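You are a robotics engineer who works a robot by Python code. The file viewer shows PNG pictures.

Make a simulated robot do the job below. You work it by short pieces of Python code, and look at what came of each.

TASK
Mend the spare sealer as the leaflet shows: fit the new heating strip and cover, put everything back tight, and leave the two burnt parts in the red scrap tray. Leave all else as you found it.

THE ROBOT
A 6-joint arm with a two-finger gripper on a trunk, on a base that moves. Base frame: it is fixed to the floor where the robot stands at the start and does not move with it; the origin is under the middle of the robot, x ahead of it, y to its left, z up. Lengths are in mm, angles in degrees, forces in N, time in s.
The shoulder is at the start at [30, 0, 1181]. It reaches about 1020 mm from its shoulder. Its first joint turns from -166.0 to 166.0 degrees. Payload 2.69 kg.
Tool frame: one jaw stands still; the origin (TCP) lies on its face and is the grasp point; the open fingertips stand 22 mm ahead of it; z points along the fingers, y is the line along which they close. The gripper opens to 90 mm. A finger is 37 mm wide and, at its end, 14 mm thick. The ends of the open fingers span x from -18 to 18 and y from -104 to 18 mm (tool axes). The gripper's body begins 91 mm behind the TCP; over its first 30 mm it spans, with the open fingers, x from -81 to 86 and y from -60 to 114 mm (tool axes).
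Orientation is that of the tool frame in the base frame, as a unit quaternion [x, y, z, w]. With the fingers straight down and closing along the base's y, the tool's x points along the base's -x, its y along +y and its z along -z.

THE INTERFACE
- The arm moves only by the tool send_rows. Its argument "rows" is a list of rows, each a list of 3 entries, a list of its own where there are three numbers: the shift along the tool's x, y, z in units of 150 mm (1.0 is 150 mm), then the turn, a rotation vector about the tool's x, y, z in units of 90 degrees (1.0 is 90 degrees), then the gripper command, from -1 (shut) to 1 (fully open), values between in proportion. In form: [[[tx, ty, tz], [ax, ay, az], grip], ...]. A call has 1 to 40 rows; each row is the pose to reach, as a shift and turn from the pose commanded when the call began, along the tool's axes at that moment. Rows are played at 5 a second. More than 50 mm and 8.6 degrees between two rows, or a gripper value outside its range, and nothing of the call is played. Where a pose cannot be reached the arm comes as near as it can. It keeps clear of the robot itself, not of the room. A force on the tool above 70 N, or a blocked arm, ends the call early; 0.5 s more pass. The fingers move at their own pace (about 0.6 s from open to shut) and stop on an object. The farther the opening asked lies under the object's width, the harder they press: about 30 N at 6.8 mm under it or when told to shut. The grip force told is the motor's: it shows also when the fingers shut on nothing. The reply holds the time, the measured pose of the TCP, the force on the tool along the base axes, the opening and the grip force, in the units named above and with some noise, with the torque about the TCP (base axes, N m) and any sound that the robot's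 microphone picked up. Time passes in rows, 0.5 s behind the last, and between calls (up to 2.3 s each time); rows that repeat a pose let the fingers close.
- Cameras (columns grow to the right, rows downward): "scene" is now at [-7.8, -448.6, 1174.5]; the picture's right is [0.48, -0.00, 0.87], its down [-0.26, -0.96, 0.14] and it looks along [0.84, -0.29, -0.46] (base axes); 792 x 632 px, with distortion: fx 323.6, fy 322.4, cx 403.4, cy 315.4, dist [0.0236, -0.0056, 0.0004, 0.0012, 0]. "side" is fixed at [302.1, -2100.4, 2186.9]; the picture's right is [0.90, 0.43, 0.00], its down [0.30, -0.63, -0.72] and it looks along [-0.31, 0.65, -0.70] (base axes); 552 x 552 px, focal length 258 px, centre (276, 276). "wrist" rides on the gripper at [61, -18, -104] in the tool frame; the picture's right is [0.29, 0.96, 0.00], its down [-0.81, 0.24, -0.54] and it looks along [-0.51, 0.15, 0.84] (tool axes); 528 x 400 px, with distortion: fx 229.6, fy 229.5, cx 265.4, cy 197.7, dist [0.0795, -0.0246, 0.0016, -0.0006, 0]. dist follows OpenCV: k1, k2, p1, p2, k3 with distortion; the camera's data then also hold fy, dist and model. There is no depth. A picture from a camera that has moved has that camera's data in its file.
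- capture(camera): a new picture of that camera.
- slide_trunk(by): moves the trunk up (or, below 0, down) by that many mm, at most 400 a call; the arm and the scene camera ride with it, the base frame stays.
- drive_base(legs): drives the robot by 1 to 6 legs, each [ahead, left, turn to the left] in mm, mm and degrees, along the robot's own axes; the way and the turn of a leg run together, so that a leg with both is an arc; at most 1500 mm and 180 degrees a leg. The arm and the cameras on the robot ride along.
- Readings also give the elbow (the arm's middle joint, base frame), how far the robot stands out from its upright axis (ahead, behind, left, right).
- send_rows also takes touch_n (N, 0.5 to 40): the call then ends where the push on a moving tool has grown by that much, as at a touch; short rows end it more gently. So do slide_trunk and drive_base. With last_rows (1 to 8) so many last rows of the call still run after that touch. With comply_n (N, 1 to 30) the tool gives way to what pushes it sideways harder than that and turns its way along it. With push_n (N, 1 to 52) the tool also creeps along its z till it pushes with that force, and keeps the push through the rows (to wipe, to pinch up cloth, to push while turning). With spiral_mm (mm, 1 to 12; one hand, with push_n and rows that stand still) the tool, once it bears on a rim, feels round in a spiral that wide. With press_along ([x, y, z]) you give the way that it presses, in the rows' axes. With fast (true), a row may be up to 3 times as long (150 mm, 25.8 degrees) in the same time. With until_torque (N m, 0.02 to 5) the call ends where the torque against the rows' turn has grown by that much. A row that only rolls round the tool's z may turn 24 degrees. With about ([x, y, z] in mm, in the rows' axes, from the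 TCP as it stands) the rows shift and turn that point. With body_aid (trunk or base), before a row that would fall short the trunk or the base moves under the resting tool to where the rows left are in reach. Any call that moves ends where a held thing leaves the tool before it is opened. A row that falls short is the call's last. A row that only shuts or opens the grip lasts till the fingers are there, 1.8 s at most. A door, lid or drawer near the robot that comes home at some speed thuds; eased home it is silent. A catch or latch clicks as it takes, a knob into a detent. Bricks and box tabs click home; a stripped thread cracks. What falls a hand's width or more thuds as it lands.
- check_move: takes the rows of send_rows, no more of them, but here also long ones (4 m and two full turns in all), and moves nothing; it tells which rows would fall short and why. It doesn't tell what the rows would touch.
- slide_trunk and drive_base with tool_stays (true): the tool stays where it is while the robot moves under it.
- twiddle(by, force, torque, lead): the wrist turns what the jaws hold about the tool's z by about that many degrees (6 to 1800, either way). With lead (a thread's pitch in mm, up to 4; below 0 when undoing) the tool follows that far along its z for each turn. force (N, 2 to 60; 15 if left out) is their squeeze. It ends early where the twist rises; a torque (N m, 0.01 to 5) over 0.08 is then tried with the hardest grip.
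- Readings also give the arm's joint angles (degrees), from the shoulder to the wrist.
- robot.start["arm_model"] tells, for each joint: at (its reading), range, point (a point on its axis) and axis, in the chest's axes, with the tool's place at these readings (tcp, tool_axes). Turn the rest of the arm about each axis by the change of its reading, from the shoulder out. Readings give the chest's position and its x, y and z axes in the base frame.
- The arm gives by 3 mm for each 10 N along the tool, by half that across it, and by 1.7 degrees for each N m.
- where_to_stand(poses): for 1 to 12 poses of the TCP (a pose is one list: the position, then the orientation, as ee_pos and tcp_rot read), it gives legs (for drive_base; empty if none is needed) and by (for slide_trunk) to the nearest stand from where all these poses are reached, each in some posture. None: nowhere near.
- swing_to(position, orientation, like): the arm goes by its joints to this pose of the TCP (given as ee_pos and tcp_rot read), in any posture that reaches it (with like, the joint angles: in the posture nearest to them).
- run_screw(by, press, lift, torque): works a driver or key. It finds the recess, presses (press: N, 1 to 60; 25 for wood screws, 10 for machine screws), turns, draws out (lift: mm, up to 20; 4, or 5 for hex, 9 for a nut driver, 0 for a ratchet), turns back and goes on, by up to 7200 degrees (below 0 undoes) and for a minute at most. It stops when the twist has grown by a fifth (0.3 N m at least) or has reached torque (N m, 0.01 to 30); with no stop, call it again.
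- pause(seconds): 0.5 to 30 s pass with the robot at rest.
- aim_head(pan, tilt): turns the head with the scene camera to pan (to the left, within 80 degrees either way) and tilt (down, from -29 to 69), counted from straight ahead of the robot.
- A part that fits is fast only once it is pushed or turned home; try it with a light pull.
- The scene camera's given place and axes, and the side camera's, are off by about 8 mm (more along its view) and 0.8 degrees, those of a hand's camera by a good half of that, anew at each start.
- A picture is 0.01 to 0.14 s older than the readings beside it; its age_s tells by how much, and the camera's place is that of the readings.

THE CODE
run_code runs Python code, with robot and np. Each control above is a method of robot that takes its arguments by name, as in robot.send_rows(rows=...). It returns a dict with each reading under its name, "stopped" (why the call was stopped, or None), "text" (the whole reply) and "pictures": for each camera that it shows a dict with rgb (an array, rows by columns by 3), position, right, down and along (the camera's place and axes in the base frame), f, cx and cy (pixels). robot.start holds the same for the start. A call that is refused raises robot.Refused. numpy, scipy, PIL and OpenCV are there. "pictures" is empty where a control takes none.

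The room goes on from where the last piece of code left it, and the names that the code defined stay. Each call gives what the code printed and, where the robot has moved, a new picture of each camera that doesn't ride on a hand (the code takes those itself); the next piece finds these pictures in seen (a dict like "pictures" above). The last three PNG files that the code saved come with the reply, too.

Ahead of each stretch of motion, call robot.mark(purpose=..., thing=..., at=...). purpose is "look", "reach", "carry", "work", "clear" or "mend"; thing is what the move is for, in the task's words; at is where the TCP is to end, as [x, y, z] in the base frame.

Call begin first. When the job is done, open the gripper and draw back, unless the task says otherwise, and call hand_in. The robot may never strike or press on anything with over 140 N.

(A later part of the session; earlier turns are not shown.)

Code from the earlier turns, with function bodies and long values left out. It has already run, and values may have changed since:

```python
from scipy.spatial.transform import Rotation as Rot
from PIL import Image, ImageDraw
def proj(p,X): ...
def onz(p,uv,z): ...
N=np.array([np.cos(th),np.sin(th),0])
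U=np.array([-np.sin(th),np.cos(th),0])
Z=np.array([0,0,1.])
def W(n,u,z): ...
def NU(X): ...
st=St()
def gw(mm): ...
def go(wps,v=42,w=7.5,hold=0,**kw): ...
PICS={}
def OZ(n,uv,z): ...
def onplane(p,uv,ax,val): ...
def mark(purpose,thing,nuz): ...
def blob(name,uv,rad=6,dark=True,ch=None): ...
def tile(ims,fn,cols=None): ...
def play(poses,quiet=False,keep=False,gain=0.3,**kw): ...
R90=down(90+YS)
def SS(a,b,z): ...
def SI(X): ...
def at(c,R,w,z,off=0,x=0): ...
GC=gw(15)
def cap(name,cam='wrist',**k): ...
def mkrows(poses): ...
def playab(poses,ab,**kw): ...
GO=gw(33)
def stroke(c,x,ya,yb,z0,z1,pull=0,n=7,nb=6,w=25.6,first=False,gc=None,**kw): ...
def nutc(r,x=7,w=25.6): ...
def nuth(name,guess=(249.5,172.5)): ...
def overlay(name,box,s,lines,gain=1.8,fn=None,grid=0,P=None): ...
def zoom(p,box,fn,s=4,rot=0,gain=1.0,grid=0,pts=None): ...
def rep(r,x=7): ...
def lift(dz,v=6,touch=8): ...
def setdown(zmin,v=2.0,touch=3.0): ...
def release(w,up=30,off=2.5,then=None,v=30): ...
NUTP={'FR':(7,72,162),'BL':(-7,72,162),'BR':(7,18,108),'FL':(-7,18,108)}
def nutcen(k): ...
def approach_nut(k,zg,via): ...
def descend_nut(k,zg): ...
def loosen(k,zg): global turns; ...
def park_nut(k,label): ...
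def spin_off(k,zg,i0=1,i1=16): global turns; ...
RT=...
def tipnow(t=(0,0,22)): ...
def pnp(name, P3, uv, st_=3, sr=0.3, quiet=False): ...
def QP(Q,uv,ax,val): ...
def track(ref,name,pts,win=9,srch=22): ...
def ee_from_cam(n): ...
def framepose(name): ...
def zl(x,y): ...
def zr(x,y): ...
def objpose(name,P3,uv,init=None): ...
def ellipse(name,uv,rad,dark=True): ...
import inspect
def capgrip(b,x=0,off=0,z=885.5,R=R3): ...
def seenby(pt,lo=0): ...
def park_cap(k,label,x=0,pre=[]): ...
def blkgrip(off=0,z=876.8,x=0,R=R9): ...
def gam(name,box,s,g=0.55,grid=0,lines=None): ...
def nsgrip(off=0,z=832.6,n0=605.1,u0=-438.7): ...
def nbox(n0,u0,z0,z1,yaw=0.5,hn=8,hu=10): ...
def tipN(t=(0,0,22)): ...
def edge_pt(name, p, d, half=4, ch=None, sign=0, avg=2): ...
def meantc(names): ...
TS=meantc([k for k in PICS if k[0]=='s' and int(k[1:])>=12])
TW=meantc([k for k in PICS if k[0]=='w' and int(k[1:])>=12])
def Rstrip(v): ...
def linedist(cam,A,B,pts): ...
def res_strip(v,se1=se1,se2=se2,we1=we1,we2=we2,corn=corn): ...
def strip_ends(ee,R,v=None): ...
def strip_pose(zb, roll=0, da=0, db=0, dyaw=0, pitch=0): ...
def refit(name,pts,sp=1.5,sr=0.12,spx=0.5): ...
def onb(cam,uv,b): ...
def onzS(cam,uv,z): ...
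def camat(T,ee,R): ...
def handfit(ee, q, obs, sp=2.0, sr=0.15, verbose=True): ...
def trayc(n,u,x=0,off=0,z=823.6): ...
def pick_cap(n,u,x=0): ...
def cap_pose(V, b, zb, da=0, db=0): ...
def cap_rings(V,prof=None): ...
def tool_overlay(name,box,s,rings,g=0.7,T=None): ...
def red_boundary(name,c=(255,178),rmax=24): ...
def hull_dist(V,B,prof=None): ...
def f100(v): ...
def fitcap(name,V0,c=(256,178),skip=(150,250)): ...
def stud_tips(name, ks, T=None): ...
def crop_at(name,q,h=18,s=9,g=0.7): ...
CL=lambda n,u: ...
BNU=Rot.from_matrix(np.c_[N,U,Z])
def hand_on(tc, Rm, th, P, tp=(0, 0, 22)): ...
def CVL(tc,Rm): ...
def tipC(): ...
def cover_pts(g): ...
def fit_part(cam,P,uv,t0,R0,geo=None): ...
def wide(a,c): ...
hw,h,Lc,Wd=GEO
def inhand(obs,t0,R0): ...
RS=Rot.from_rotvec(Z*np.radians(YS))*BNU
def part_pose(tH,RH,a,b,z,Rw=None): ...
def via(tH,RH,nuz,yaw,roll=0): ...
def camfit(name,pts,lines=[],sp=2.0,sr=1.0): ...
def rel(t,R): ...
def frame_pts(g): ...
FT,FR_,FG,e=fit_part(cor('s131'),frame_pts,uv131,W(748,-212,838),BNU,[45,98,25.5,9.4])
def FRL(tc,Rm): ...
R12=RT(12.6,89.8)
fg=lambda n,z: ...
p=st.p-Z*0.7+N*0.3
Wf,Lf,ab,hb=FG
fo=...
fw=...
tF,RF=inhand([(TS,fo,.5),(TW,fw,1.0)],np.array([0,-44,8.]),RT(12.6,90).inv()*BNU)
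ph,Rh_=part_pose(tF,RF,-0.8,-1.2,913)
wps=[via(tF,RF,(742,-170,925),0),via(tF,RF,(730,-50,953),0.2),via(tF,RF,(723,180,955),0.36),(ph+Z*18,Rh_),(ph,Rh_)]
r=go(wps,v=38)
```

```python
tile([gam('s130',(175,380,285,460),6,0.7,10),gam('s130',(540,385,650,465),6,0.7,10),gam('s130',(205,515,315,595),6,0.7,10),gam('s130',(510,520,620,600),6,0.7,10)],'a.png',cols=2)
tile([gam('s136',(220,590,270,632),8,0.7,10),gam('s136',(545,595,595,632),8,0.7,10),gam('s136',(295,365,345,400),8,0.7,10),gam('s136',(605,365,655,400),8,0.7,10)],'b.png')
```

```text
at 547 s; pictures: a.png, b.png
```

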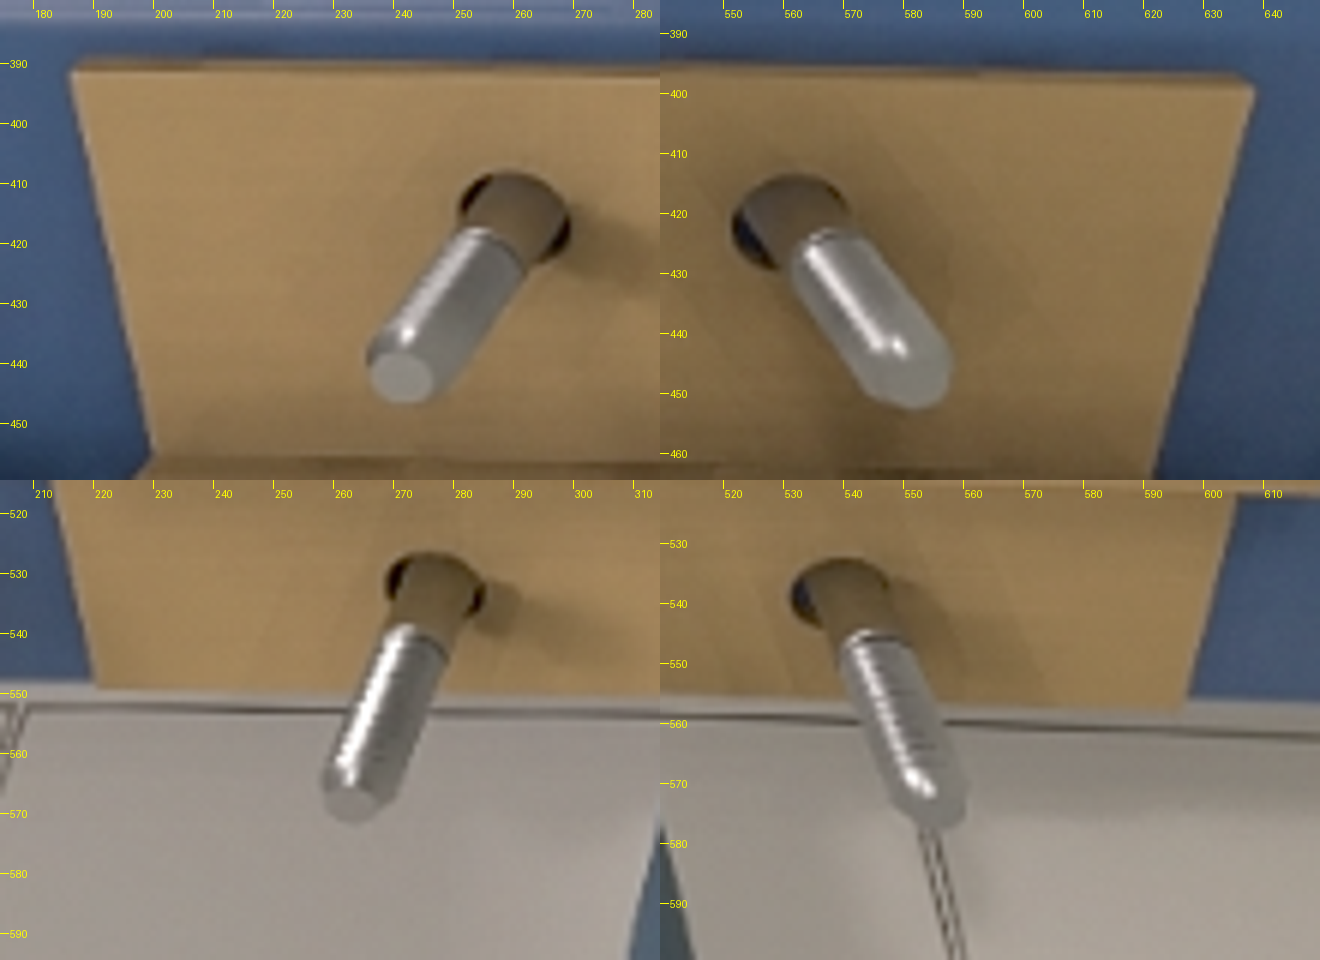

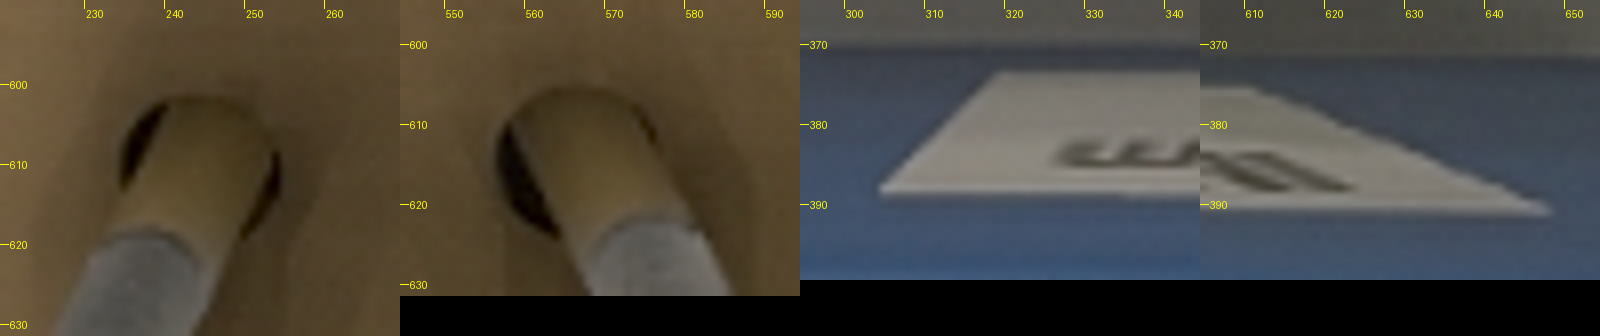

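```python
c130=camfit('s130',[((-34,-65,893.8),(241.3,442.5)),((-34,65,893.8),(582.4,448.2)),((34,-65,893.8),(263.2,568.3)),((34,65,893.8),(555.6,574.3)),((0,-115,902.6),(113,528.5)),((0,115,902.6),(713.5,542))])
PCV=np.array([(-Wd,-Lc,0),(-Wd,Lc,0),(Wd,-Lc,0),(Wd,Lc,0),(-34,-65,0),(-34,65,0),(34,-65,0),(34,65,0)])
tcv,Rcv_,_,e=fit_part(c130,PCV,np.array([(185.8,391),(638.8,399),(220.2,549),(596.6,558),(260.2,415.9),(560.7,421.4),(277,532.6),(539.4,538.4)]),SS(0,0,877),RS); print(rel(tcv,Rcv_),e.round(1))
CS=lambda P:tuple(SI(tcv+Rcv_.apply(P)))
c136=camfit('s136',[(CS(PCV[0]),(162.4,417.6)),(CS(PCV[1]),(652.4,421.8)),(CS(PCV[4]),(240.4,447.3)),(CS(PCV[5]),(572.2,450.2)),(CS(PCV[6]),(244.4,610.6)),(CS(PCV[7]),(566.6,614.6))])
PF=np.array([o[0] for o in fo]+[(-ab,Lf-8,hb)]); uvF=np.array([o[1] for o in fo]+[(769.2,581.3)])
t,Rm,_,e=fit_part(c136,PF[:5],uvF[:5],SS(0,0,913),RS); print(rel(t,Rm),e.round(1))
print('by readings',rel(np.array(PICS['s136']['ee'])+Rot.from_quat(PICS['s136']['q']).apply(tF),Rot.from_quat(PICS['s136']['q'])*RF))
```

```text
s130 shift [ 0.67 -0.08 -0.47] rot [-0.02 -0.21 -0.17] capdz 0.12 res [-0.2 -0.4  0.2  0.  -0.3 -0.4  0.   0.3  0.3  0.6 -0.2 -0.1]
(array([  0.74,  -0.34, 876.71]), array([-0.02, -0.26, -0.13]), [[-33.4, -65.3], [-33.1, 64.7], [34.6, -65.4], [34.9, 64.6]]) [-0.1  0.1 -0.1  0.1  0.2  0.2  0.1 -0.   0.  -0.1  0.1 -0.  -0.2 -0.2 -0.   0. ]
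s136 shift [ 1.03  0.04 -0.5 ] rot [-0.07 -0.23 -0.15] capdz 0.0 res [-0.   0.1 -0.1  0.1  0.1 -0.1  0.   0.  -0.1 -0.1  0.1 -0. ]
(array([  2.17,  -0.26, 912.33]), array([-0.07,  0.33, -0.27]), [[-32.1, -65.1], [-31.5, 64.9], [35.9, -65.4], [36.5, 64.6]]) [ 0.3  0.  -0.1 -0.  -0.   0.5  0.1 -0.  -0.3 -0.5]
by readings (array([  1.25,  -0.69, 912.41]), array([ 0.15,  0.32, -0.09]), [[-32.9, -65.6], [-32.6, 64.4], [35.1, -65.7], [35.4, 64.3]])
at 547 s; pictures: none, as the robot has not moved
```

```python
c=st.p+st.R.apply(tF); R2=Rot.from_rotvec(Z*np.radians(0.2))*st.R
p=c-N*1.9+U*0.2-R2.apply(tF)
r=go([(p-Z*5,R2),(p-Z*10.3,R2)],v=3,touch_n=2.5,keep=True)
cap('w137'); cap('s137','scene')
tile([gam('s137',(135,420,245,535),6,0.6,10),gam('s137',(565,425,685,540),6,0.6,10)],'a.png',cols=2)
```

```text
t 548.7 nuz [681.57 212.89 920.9 ] cmd [681.61 212.42 920.06] yaw 90.1 lean n -13.60 u 0.07 F [-0.22  0.05 -1.5 ] T [0.   0.06 0.01] w 87.4 ff 23.5
at 549 s; pictures: scene, side, a.png
```

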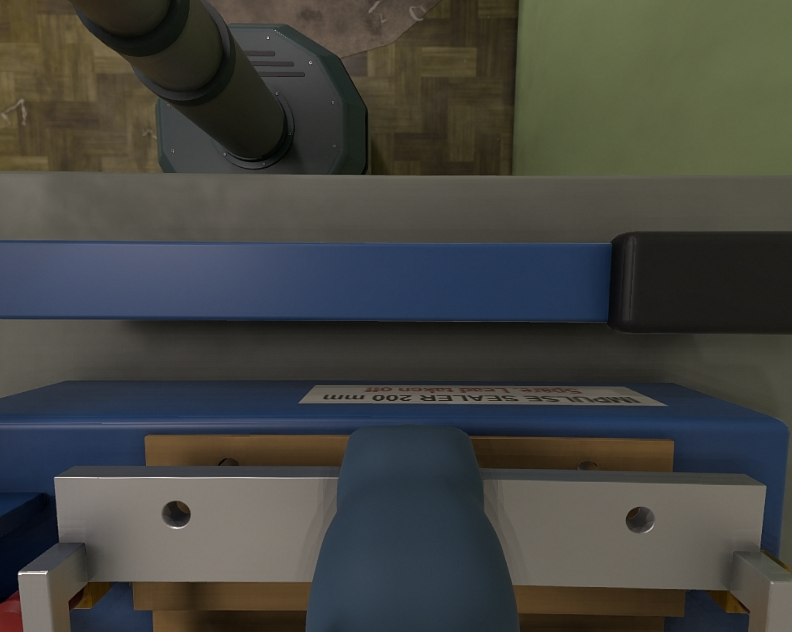

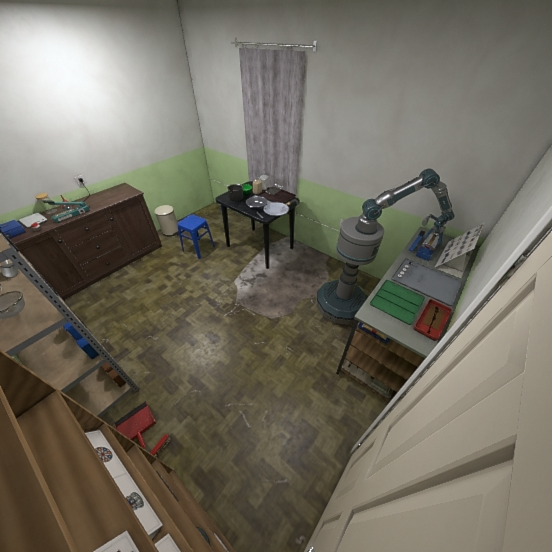

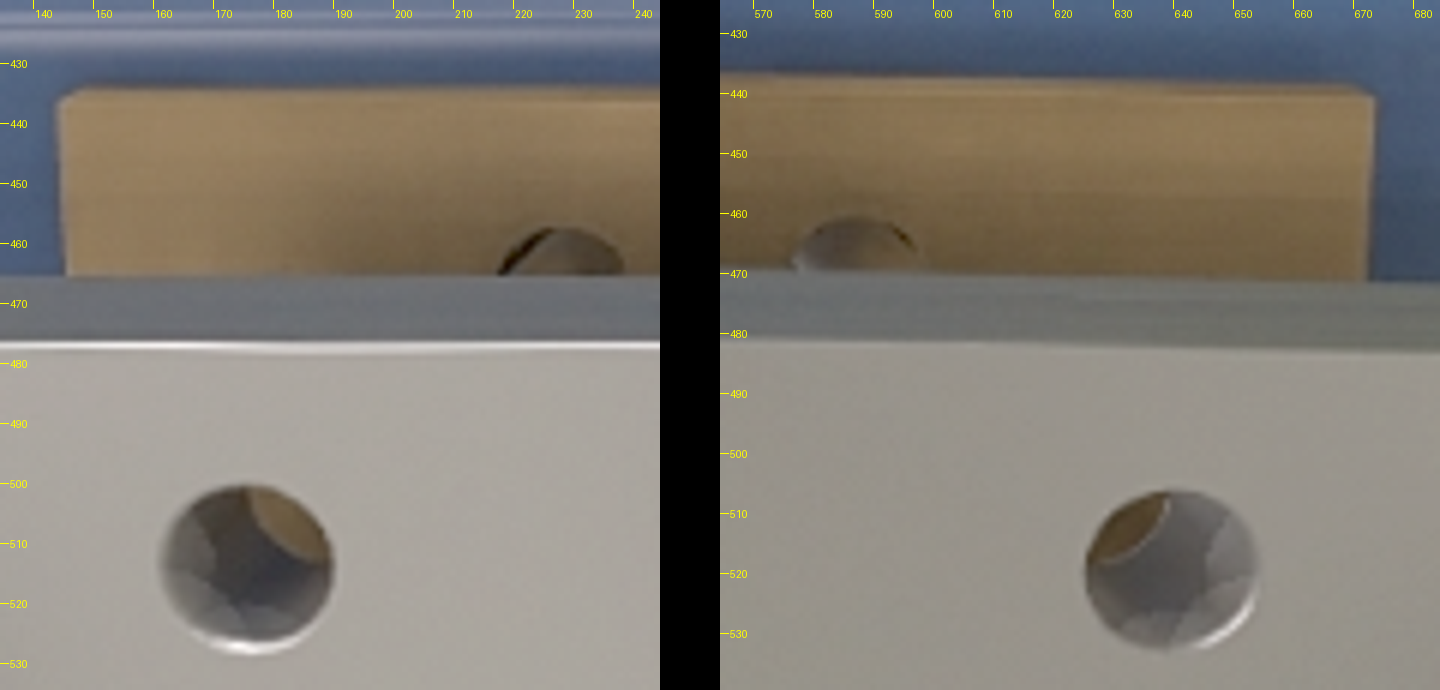

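```python
c137=camfit('s137',[(CS(PCV[0]),(143.7,436)),(CS(PCV[1]),(673.7,440.7)),(CS((hw,-Lc,h)),(134.5,610)),(CS((hw,Lc,h)),(684.5,617))],sr=0.3)
t,Rm,_,e=fit_part(c137,PF[:5],uvF[:5],SS(0,0,903),RS); o=rel(t,Rm); print(o)
if abs(o[0][0])<1.3 and abs(o[0][1])<1.3:
    p=st.p-N*o[0][0]*0.7-U*o[0][1]*0.7
    r=go([(p-Z*1.5,st.R),(p-Z*22,st.R)],v=2.6,touch_n=5,keep=True); print(tipnow())
cap('w138'); cap('s138','scene')
tile([gam('s138',(40,440,245,575),3,0.7,10),gam('s138',(585,445,790,580),3,0.7,10)],'a.png',cols=2)
Image.fromarray(PICS['w138']['rgb']).resize((1056,800),Image.BICUBIC).save('b.png')
```

```text
s137 shift [ 1.26  0.34 -0.12] rot [-0.19 -0.1  -0.28] capdz 0.0 res [ 0.7  0.7  0.3  0.1 -0.9 -0.4 -0.1 -0.3]
(array([ -0.81,  -0.66, 902.7 ]), array([-0.21,  0.45, -0.4 ]), [[-35.3, -65.4], [-34.4, 64.6], [32.7, -65.9], [33.6, 64.1]])
t 551.0 nuz [683.51 212.56 906.7 ] cmd [682.18 212.89 906.7 ] yaw 90.2 lean n -12.87 u 0.07 F [ 1.36  0.35 -1.4 ] T [0.04 0.05 0.  ] w 87.4 ff 23.6
   >> stopped in row 9: the force on the tool changed by as much as was asked; the commanded pose now lies on the row's line, as far along as the tool got
[-44.91   0.11 885.25]
at 551 s; pictures: scene, side, a.png, b.png
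```

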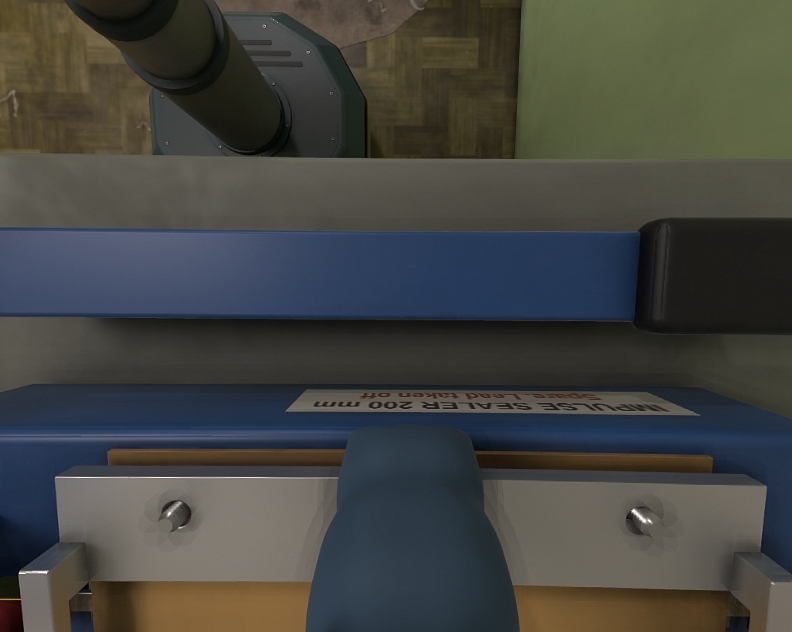

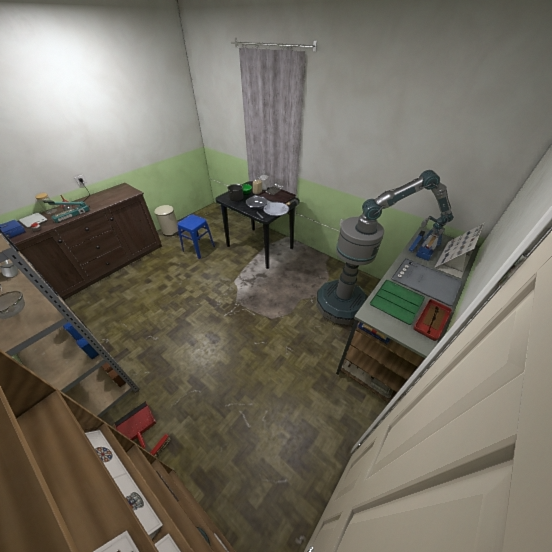

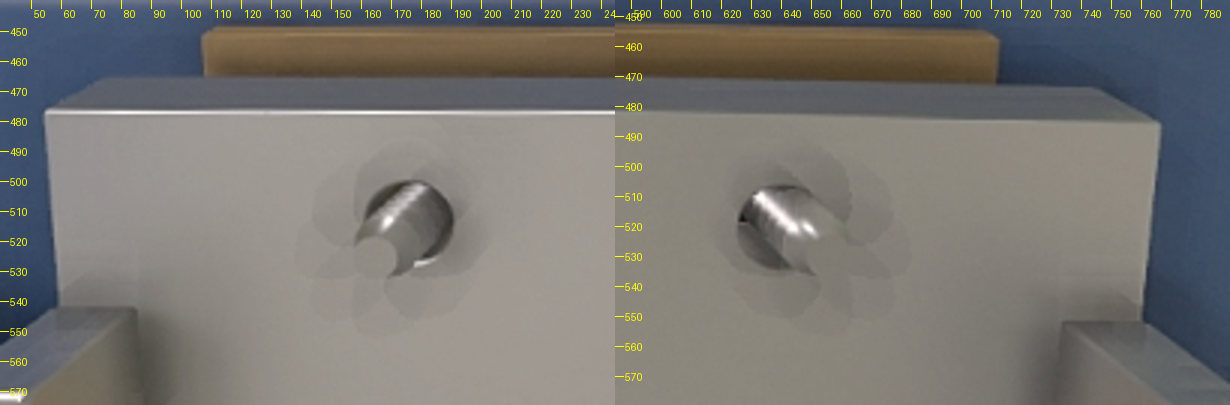

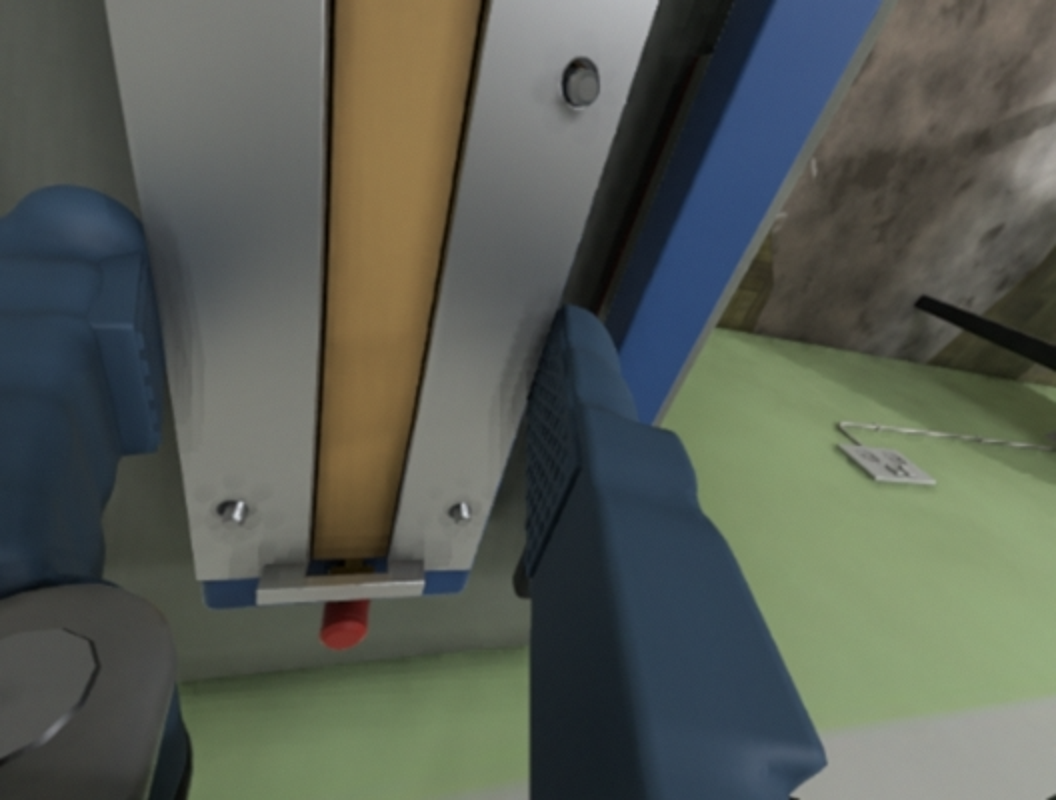

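```python
c138=camfit('s138',[(CS(PCV[0]),(106.5,451.2)),(CS(PCV[1]),(712.6,457.3)),((-34,-65,893.8),(164.5,525.5)),((-34,65,893.8),(655.5,531.5))],sr=0.3)
uv=np.array([(175.6,513.8),(640,519.6),(54.3,476.3),(766.5,485.6),(17.5,572)])
t,Rm,_,e=fit_part(c138,PF[:5],uv,SS(0,0,889),RS); o=rel(t,Rm); print(o,e.round(1))
print('window',[Rm.inv().apply(onz(c138,uv_,t[2])-t).round(1) for uv_ in[(200,581),(600,587)]])
tile([gam('w138',(140,0,260,300),4,0.8,10),gam('s138',(60,560,200,632),5,0.7,10)],'a.png')
```

```text
s138 shift [ 0.78  0.01 -0.39] rot [-0.09 -0.31 -0.16] capdz 0.0 res [ 0.2  0.1 -0.2  0.7 -0.3 -0.   0.3 -0.7]
(array([  0.71,  -0.54, 889.12]), array([ 0.04, -0.62, -0.1 ]), [[-33.4, -65.5], [-33.2, 64.5], [34.6, -65.6], [34.8, 64.4]]) [ 0.5  0.2 -0.1  0.4 -0.2  0.6  0.  -0.4 -0.2 -0.7]
window [array([-14.2, -58.8,   0.2]), array([-14. ,  54.8,   0.1])]
at 551 s; pictures: a.png
```

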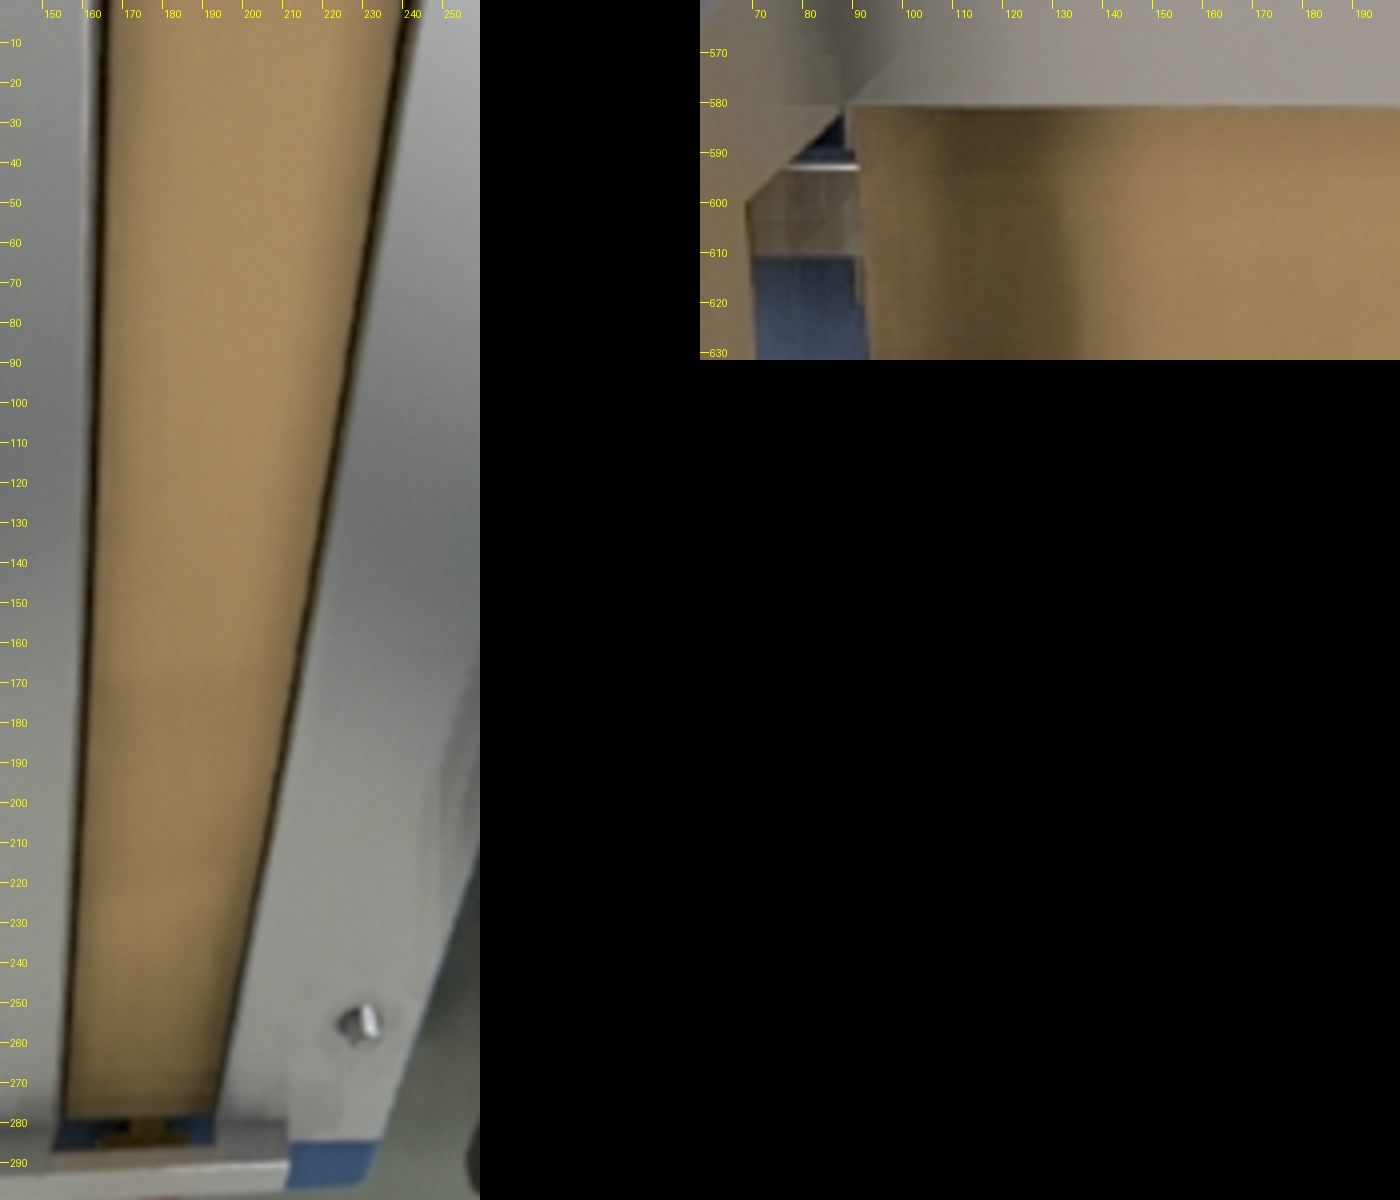

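```python
p=st.p+N*0.7
r=go([(p-Z*9,st.R)],v=2.4,touch_n=5,keep=True); print(tipnow())
cap('w139'); cap('s139','scene')
tile([gam('s139',(40,440,245,575),3,0.7,10),gam('s139',(585,445,790,580),3,0.7,10)],'a.png',cols=2)
```

```text
t 552.5 nuz [683.07 213.07 901.4 ] cmd [682.59 212.89 901.36] yaw 90.3 lean n -12.36 u -0.03 F [-0.03  0.51  0.3 ] T [ 0.04 -0.13  0.04] w 87.4 ff 23.3
   >> stopped in row 5: the force on the tool changed by as much as was asked; the commanded pose now lies on the row's line, as far along as the tool got
[-45.16   0.57 879.91]
at 552 s; pictures: scene, side, a.png
```

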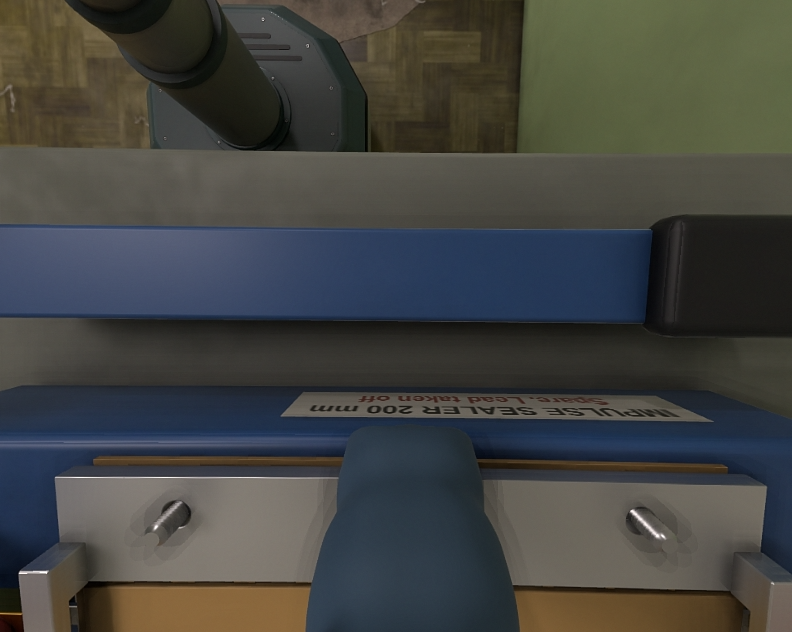

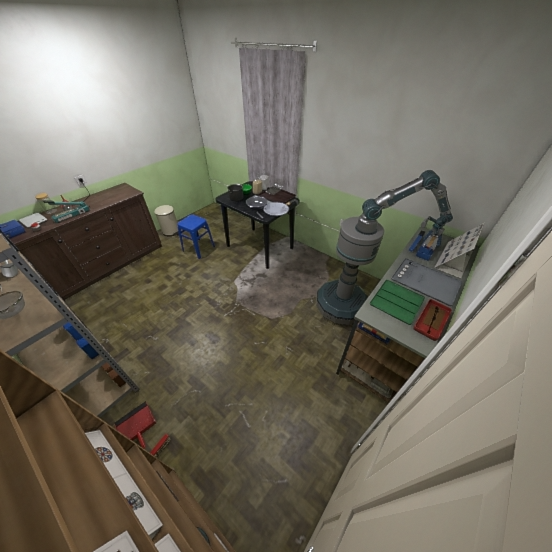

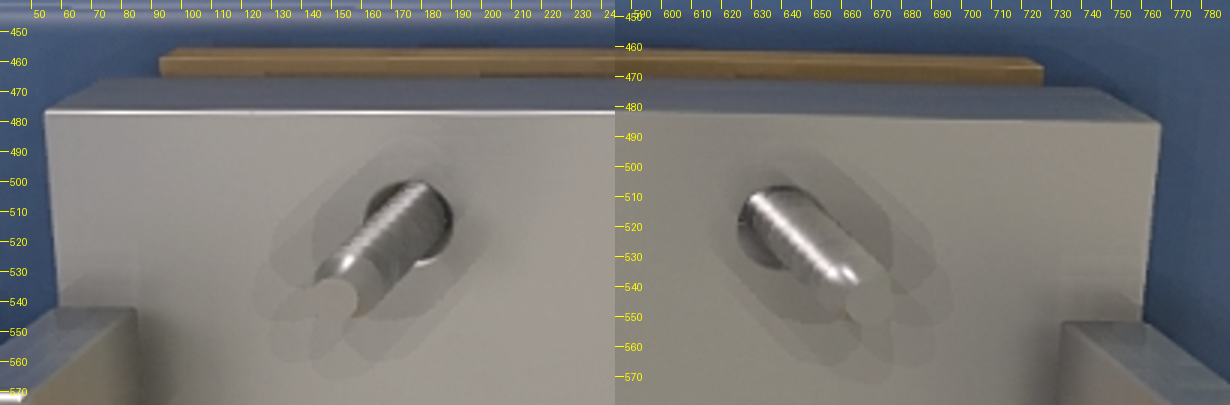

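```python
mark('clear','clamp frame',NU(st.p+Z*45))
r=release(90,up=45,off=1.0,v=22)
cap('w140'); cap('s140','scene')
NP={}
for k,a,b,c in (('BL',(196.5,317.5),(176.5,323.5),(88,335)),('FL',(310.3,324),(303.5,332),(259,345)),('BR',(423.8,325),(430,335),(429.5,348)),('FR',(540.3,329),(559,341.3),(606,355.5))):
    o=[OZ('s135',blob('s135',a,12),838.7),OZ('s131',blob('s131',b,13),838.7),OZ('s133',blob('s133',c,17),838.7)]
    NP[k]=np.mean(o,0)[:2]; print(k,np.round(o,1).tolist())
Image.fromarray(np.clip(PICS['s140']['rgb']*1.3,0,255).astype(np.uint8)).crop((0,332,792,632)).resize((1584,600),Image.BICUBIC).save('a.png')
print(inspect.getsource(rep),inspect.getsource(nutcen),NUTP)
```

```text
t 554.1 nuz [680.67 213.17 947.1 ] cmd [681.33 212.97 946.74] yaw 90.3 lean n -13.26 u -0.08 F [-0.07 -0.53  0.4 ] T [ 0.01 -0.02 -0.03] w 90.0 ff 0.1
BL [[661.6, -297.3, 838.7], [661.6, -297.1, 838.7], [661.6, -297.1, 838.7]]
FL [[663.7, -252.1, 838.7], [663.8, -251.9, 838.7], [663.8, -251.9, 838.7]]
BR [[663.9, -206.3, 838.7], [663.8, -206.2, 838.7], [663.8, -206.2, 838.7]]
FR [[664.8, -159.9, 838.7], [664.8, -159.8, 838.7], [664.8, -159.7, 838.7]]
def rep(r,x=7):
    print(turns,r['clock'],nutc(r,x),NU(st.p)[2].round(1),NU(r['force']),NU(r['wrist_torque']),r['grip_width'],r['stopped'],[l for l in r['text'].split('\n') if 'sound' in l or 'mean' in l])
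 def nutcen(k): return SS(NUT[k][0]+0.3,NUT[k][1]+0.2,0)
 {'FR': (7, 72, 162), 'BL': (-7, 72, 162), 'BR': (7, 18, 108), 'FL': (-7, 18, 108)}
at 554 s; pictures: scene, side, a.png
```

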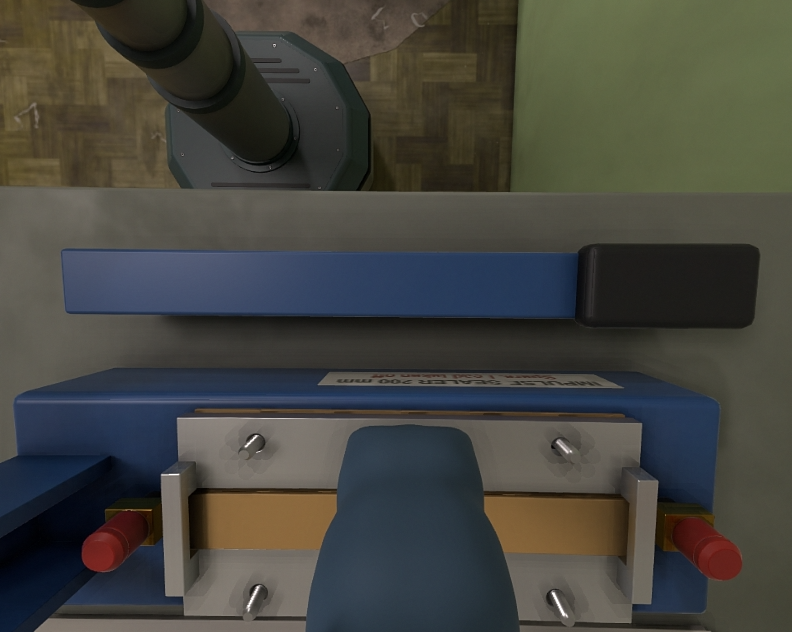

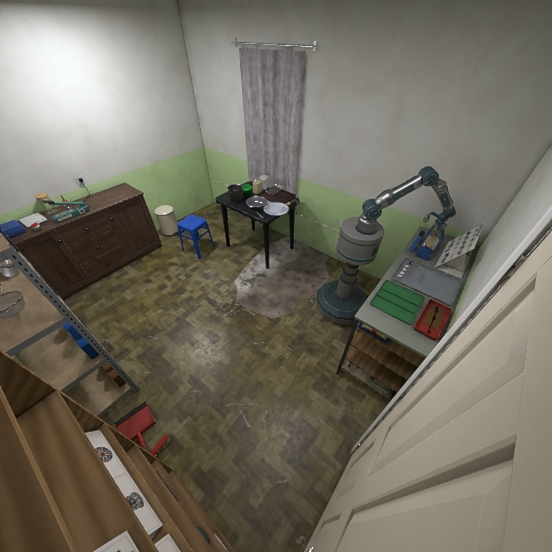

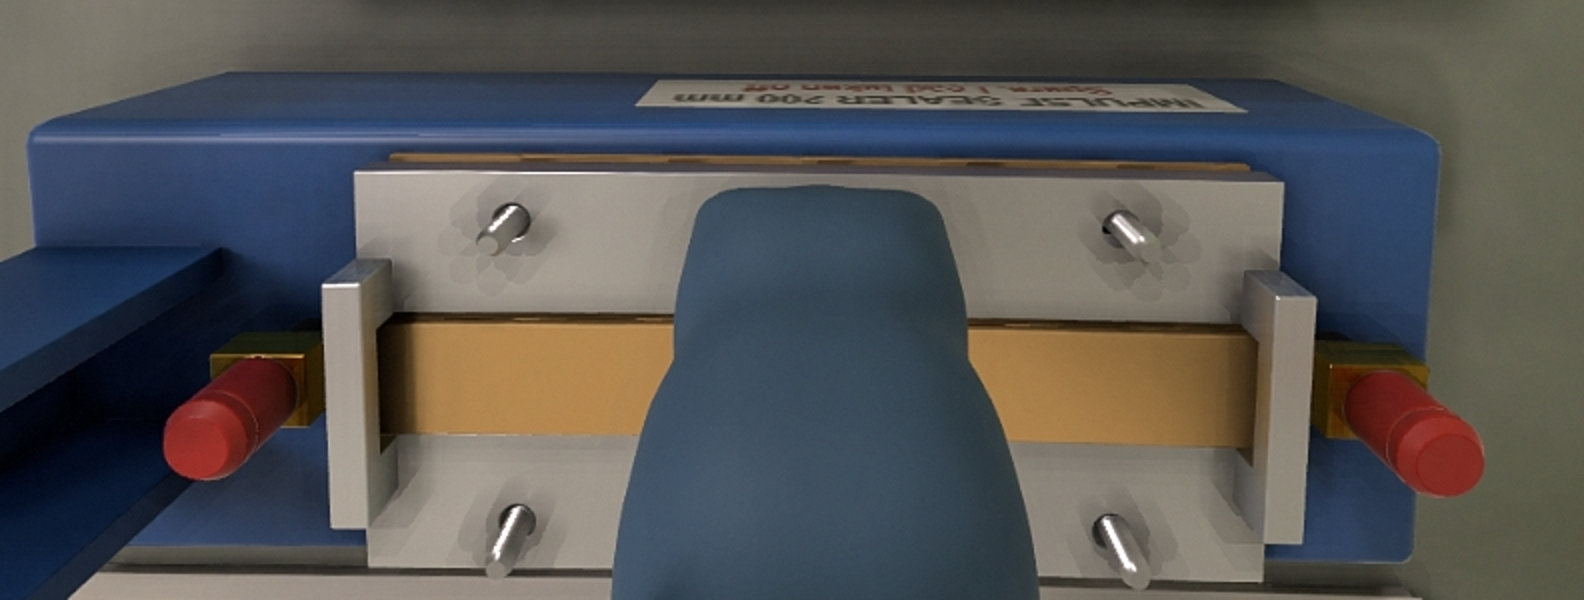

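```python
LBL={'FR':'white nut, front right','BL':'white nut, back left','BR':'white nut, back right','FL':'white nut, front left'}
def fetch_nut(k,pre):
    x=NUTP[k][0]; c=W(*NP[k],0)
    mark('reach',LBL[k],NU(at(c,R90,25.6,847.3,0,x)))
    r=go(pre+[(at(c,R90,25.6,905,2.8,x)+14*U,R90,GO),(at(c,R90,25.6,872,2.8,x),R90,GO)],quiet=True)
    r=go([(at(c,R90,25.6,847.3,2.6,x),R90,GO)],v=9,touch_n=5)
    if r['stopped']: return r
    g=at(c,R90,25.6,847.3,0,x)
    r=play([(g,R90,GO),(g,R90,gw(28)),(g,R90,GC),(g,R90,GC)],keep=True)
    return r
r=fetch_nut('FR',[(W(676,170,968),RT(9),gw(75)),(W(662,-10,968),RT(3),gw(45))])
cap('w141'); cap('s141','scene')
tile([gam('w141',(200,120,320,220),7,0.9,10)],'a.png')
tile([gam('s140',(165,405,275,480),6,0.7,10),gam('s140',(540,410,650,485),6,0.7,10),gam('s140',(165,557,275,632),6,0.7,10),gam('s140',(540,557,650,632),6,0.7,10)],'b.png',cols=2)
```

```text
t 559.3 nuz [ 648.21 -152.18  846.1 ] cmd [ 649.01 -152.67  846.94] yaw 90.2 lean n -0.09 u 0.07 F [-1.04  0.04 -0.1 ] T [-0.04  0.02  0.03] w 32.7 ff 0.1
t 560.6 nuz [ 651.36 -151.99  848.5 ] cmd [ 651.95 -152.87  847.3 ] yaw 90.2 lean n 0.23 u 0.11 F [0.21 0.78 0.  ] T [ 0.02 -0.03 -0.04] w 25.7 ff 29.6
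   >> mean force: [0.08, -0.21, -0.01]
at 561 s; pictures: scene, side, a.png, b.png
```

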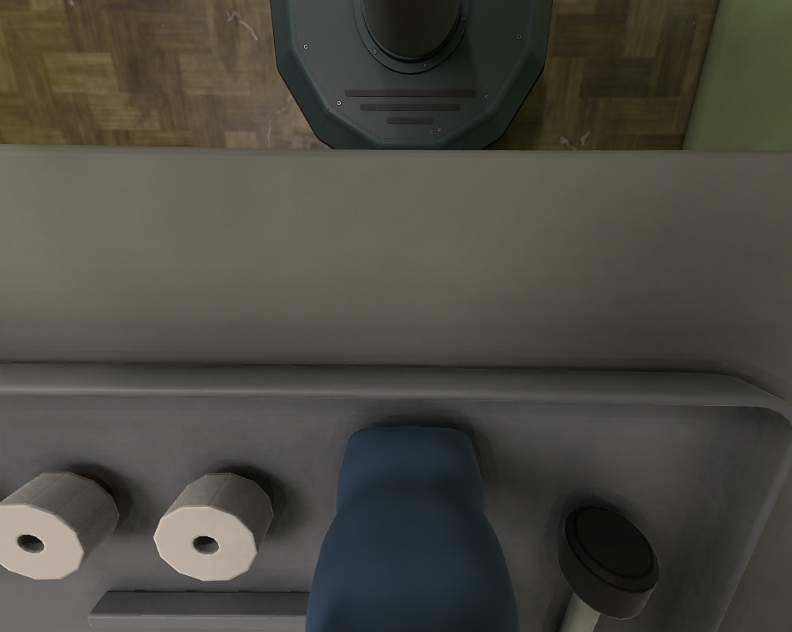

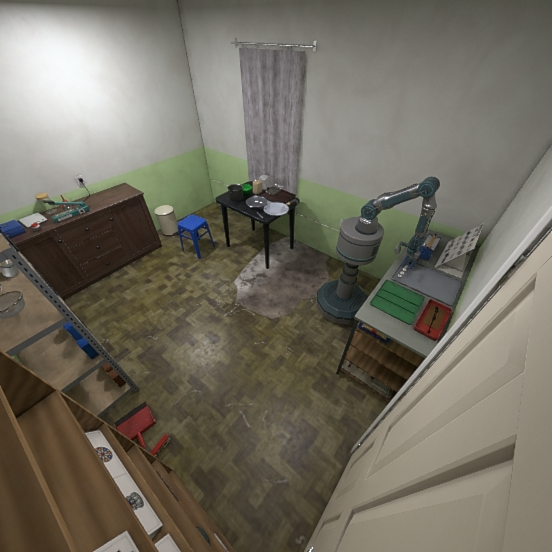

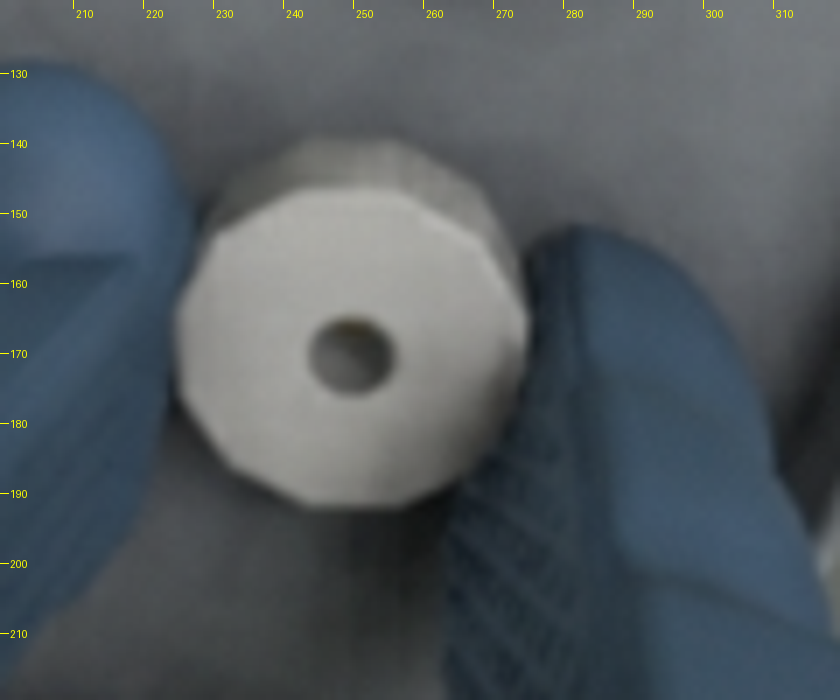

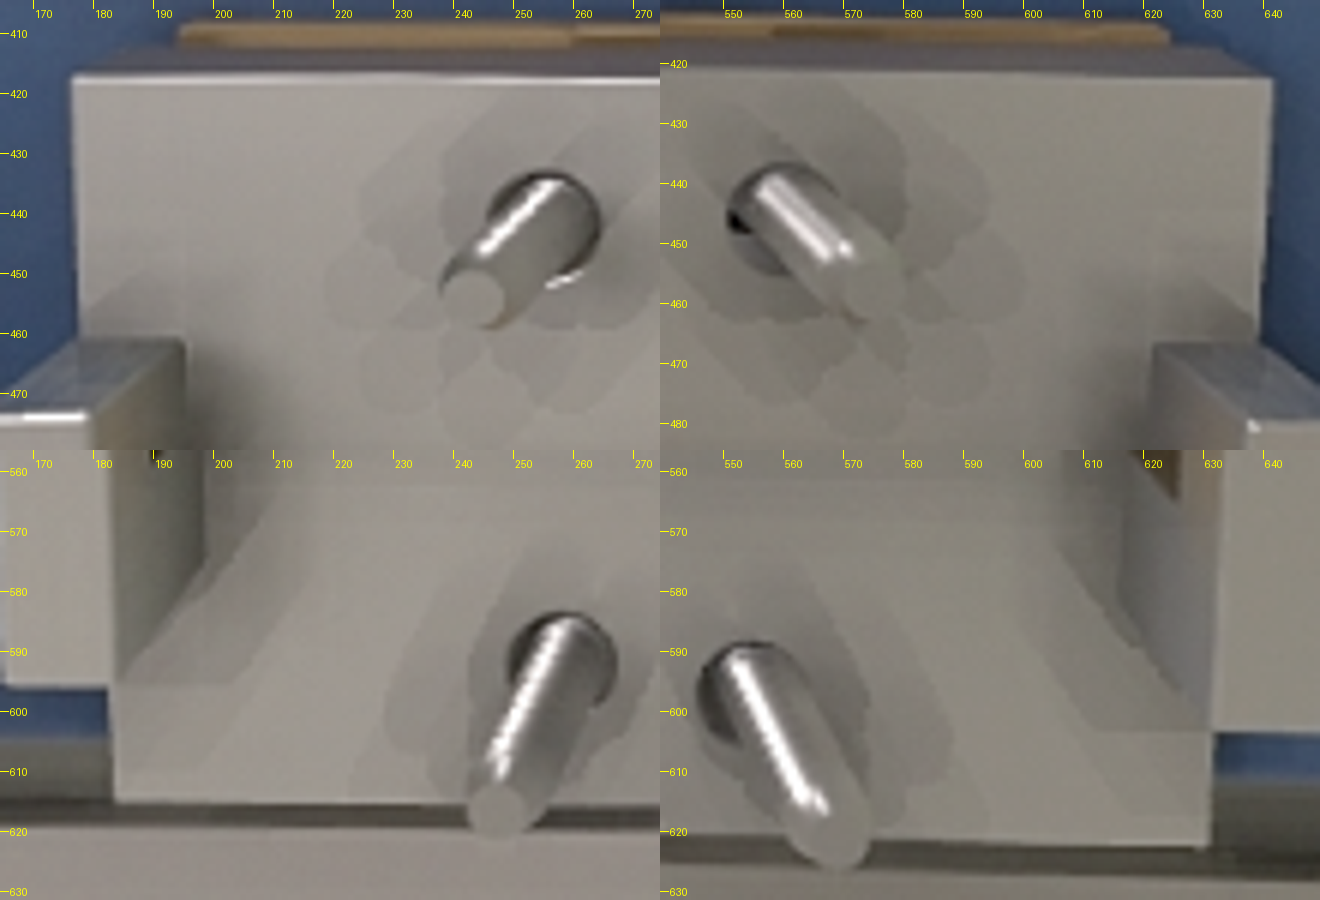

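```python
c140=camfit('s140',[((-34,-65,893.8),(243.4,454.2)),((-34,65,893.8),(575.2,458.5)),((34,-65,893.8),(247.2,617)),((34,65,893.8),(569.3,622.2)),((0,-115,902.6),(98,556)),((0,115,902.6),(724.3,563.8))])
PFR=np.array([(-Wf,-Lf,0),(-Wf,Lf,0),(Wf,-Lf,0),(Wf,Lf,0),(-34,-65,0),(-34,65,0),(34,-65,0),(34,65,0)])
tfr,Rfr,_,e=fit_part(c140,PFR,np.array([(176.3,417.2),(641.7,422.3),(183.4,615),(631.2,622.7),(255.1,442.4),(560.2,446),(258.3,592),(554.7,597)]),SS(0,0,883),RS); print(rel(tfr,Rfr),e.round(1))
FS=lambda P:tuple(SI(tfr+Rfr.apply(P)))
def nut_inhand(name,x,z=8.8):
    g=proj(TW,[(x,-12.8,z)])[0]; b=blob(name,g,8); return onplane(TW,b,2,z)
tn=nut_inhand('w141',7); print('nut top centre in hand',tn.round(2))
STUD={'FR':(-34,-65),'BR':(34,-65),'FL':(-34,65),'BL':(34,65)}
def nut_hover(k,tn,zb,R=None):
    R=R or R90; return SS(STUD[k][0]-0.7,STUD[k][1]-0.5,zb+16)-R.apply(tn)
def carry_nut(k,tn):
    p=nut_hover(k,tn,900); mark('carry',LBL[k],NU(p-Z*13)); q=NU(p)
    wps=[(st.p+Z*28,R90),(W(NU(st.p)[0]+3,NU(st.p)[1]+40,930),R90),(W((q[0]+660)/2,10,972),R90),(W(q[0],q[1]-22,965),R90),(p+Z*14,R90),(p,R90)]
    return go(wps)
r=carry_nut('FR',tn)
cap('w142'); cap('s142','scene')
Image.fromarray(PICS['w142']['rgb']).resize((1056,800),Image.BICUBIC).save('a.png')
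```

```text
s140 shift [ 1.28 -0.42  0.04] rot [ 0.05  0.01 -0.18] capdz 0.29 res [ 0.   0.4  0.  -0.3  0.1  0.2 -0.  -0.2 -0.1 -0.3 -0.   0.2]
(array([  0.51,  -0.62, 882.6 ]), array([ 0.08, -0.01, -0.06]), [[-33.6, -65.6], [-33.4, 64.4], [34.4, -65.7], [34.6, 64.3]]) [-0.2  0.   0.1  0.2  0.1 -0.   0.  -0.   0.2 -0.2 -0.2 -0.1  0.1  0.1  0.   0.1]
nut top centre in hand [  7.55 -12.23   8.8 ]
t 563.3 nuz [674.45 153.76 924.7 ] cmd [676.2  154.29 924.77] yaw 90.4 lean n 0.23 u 0.11 F [-0.61  0.36 -0.2 ] T [ 0.08 -0.02 -0.01] w 25.7 ff 29.9
at 563 s; pictures: scene, side, a.png
```

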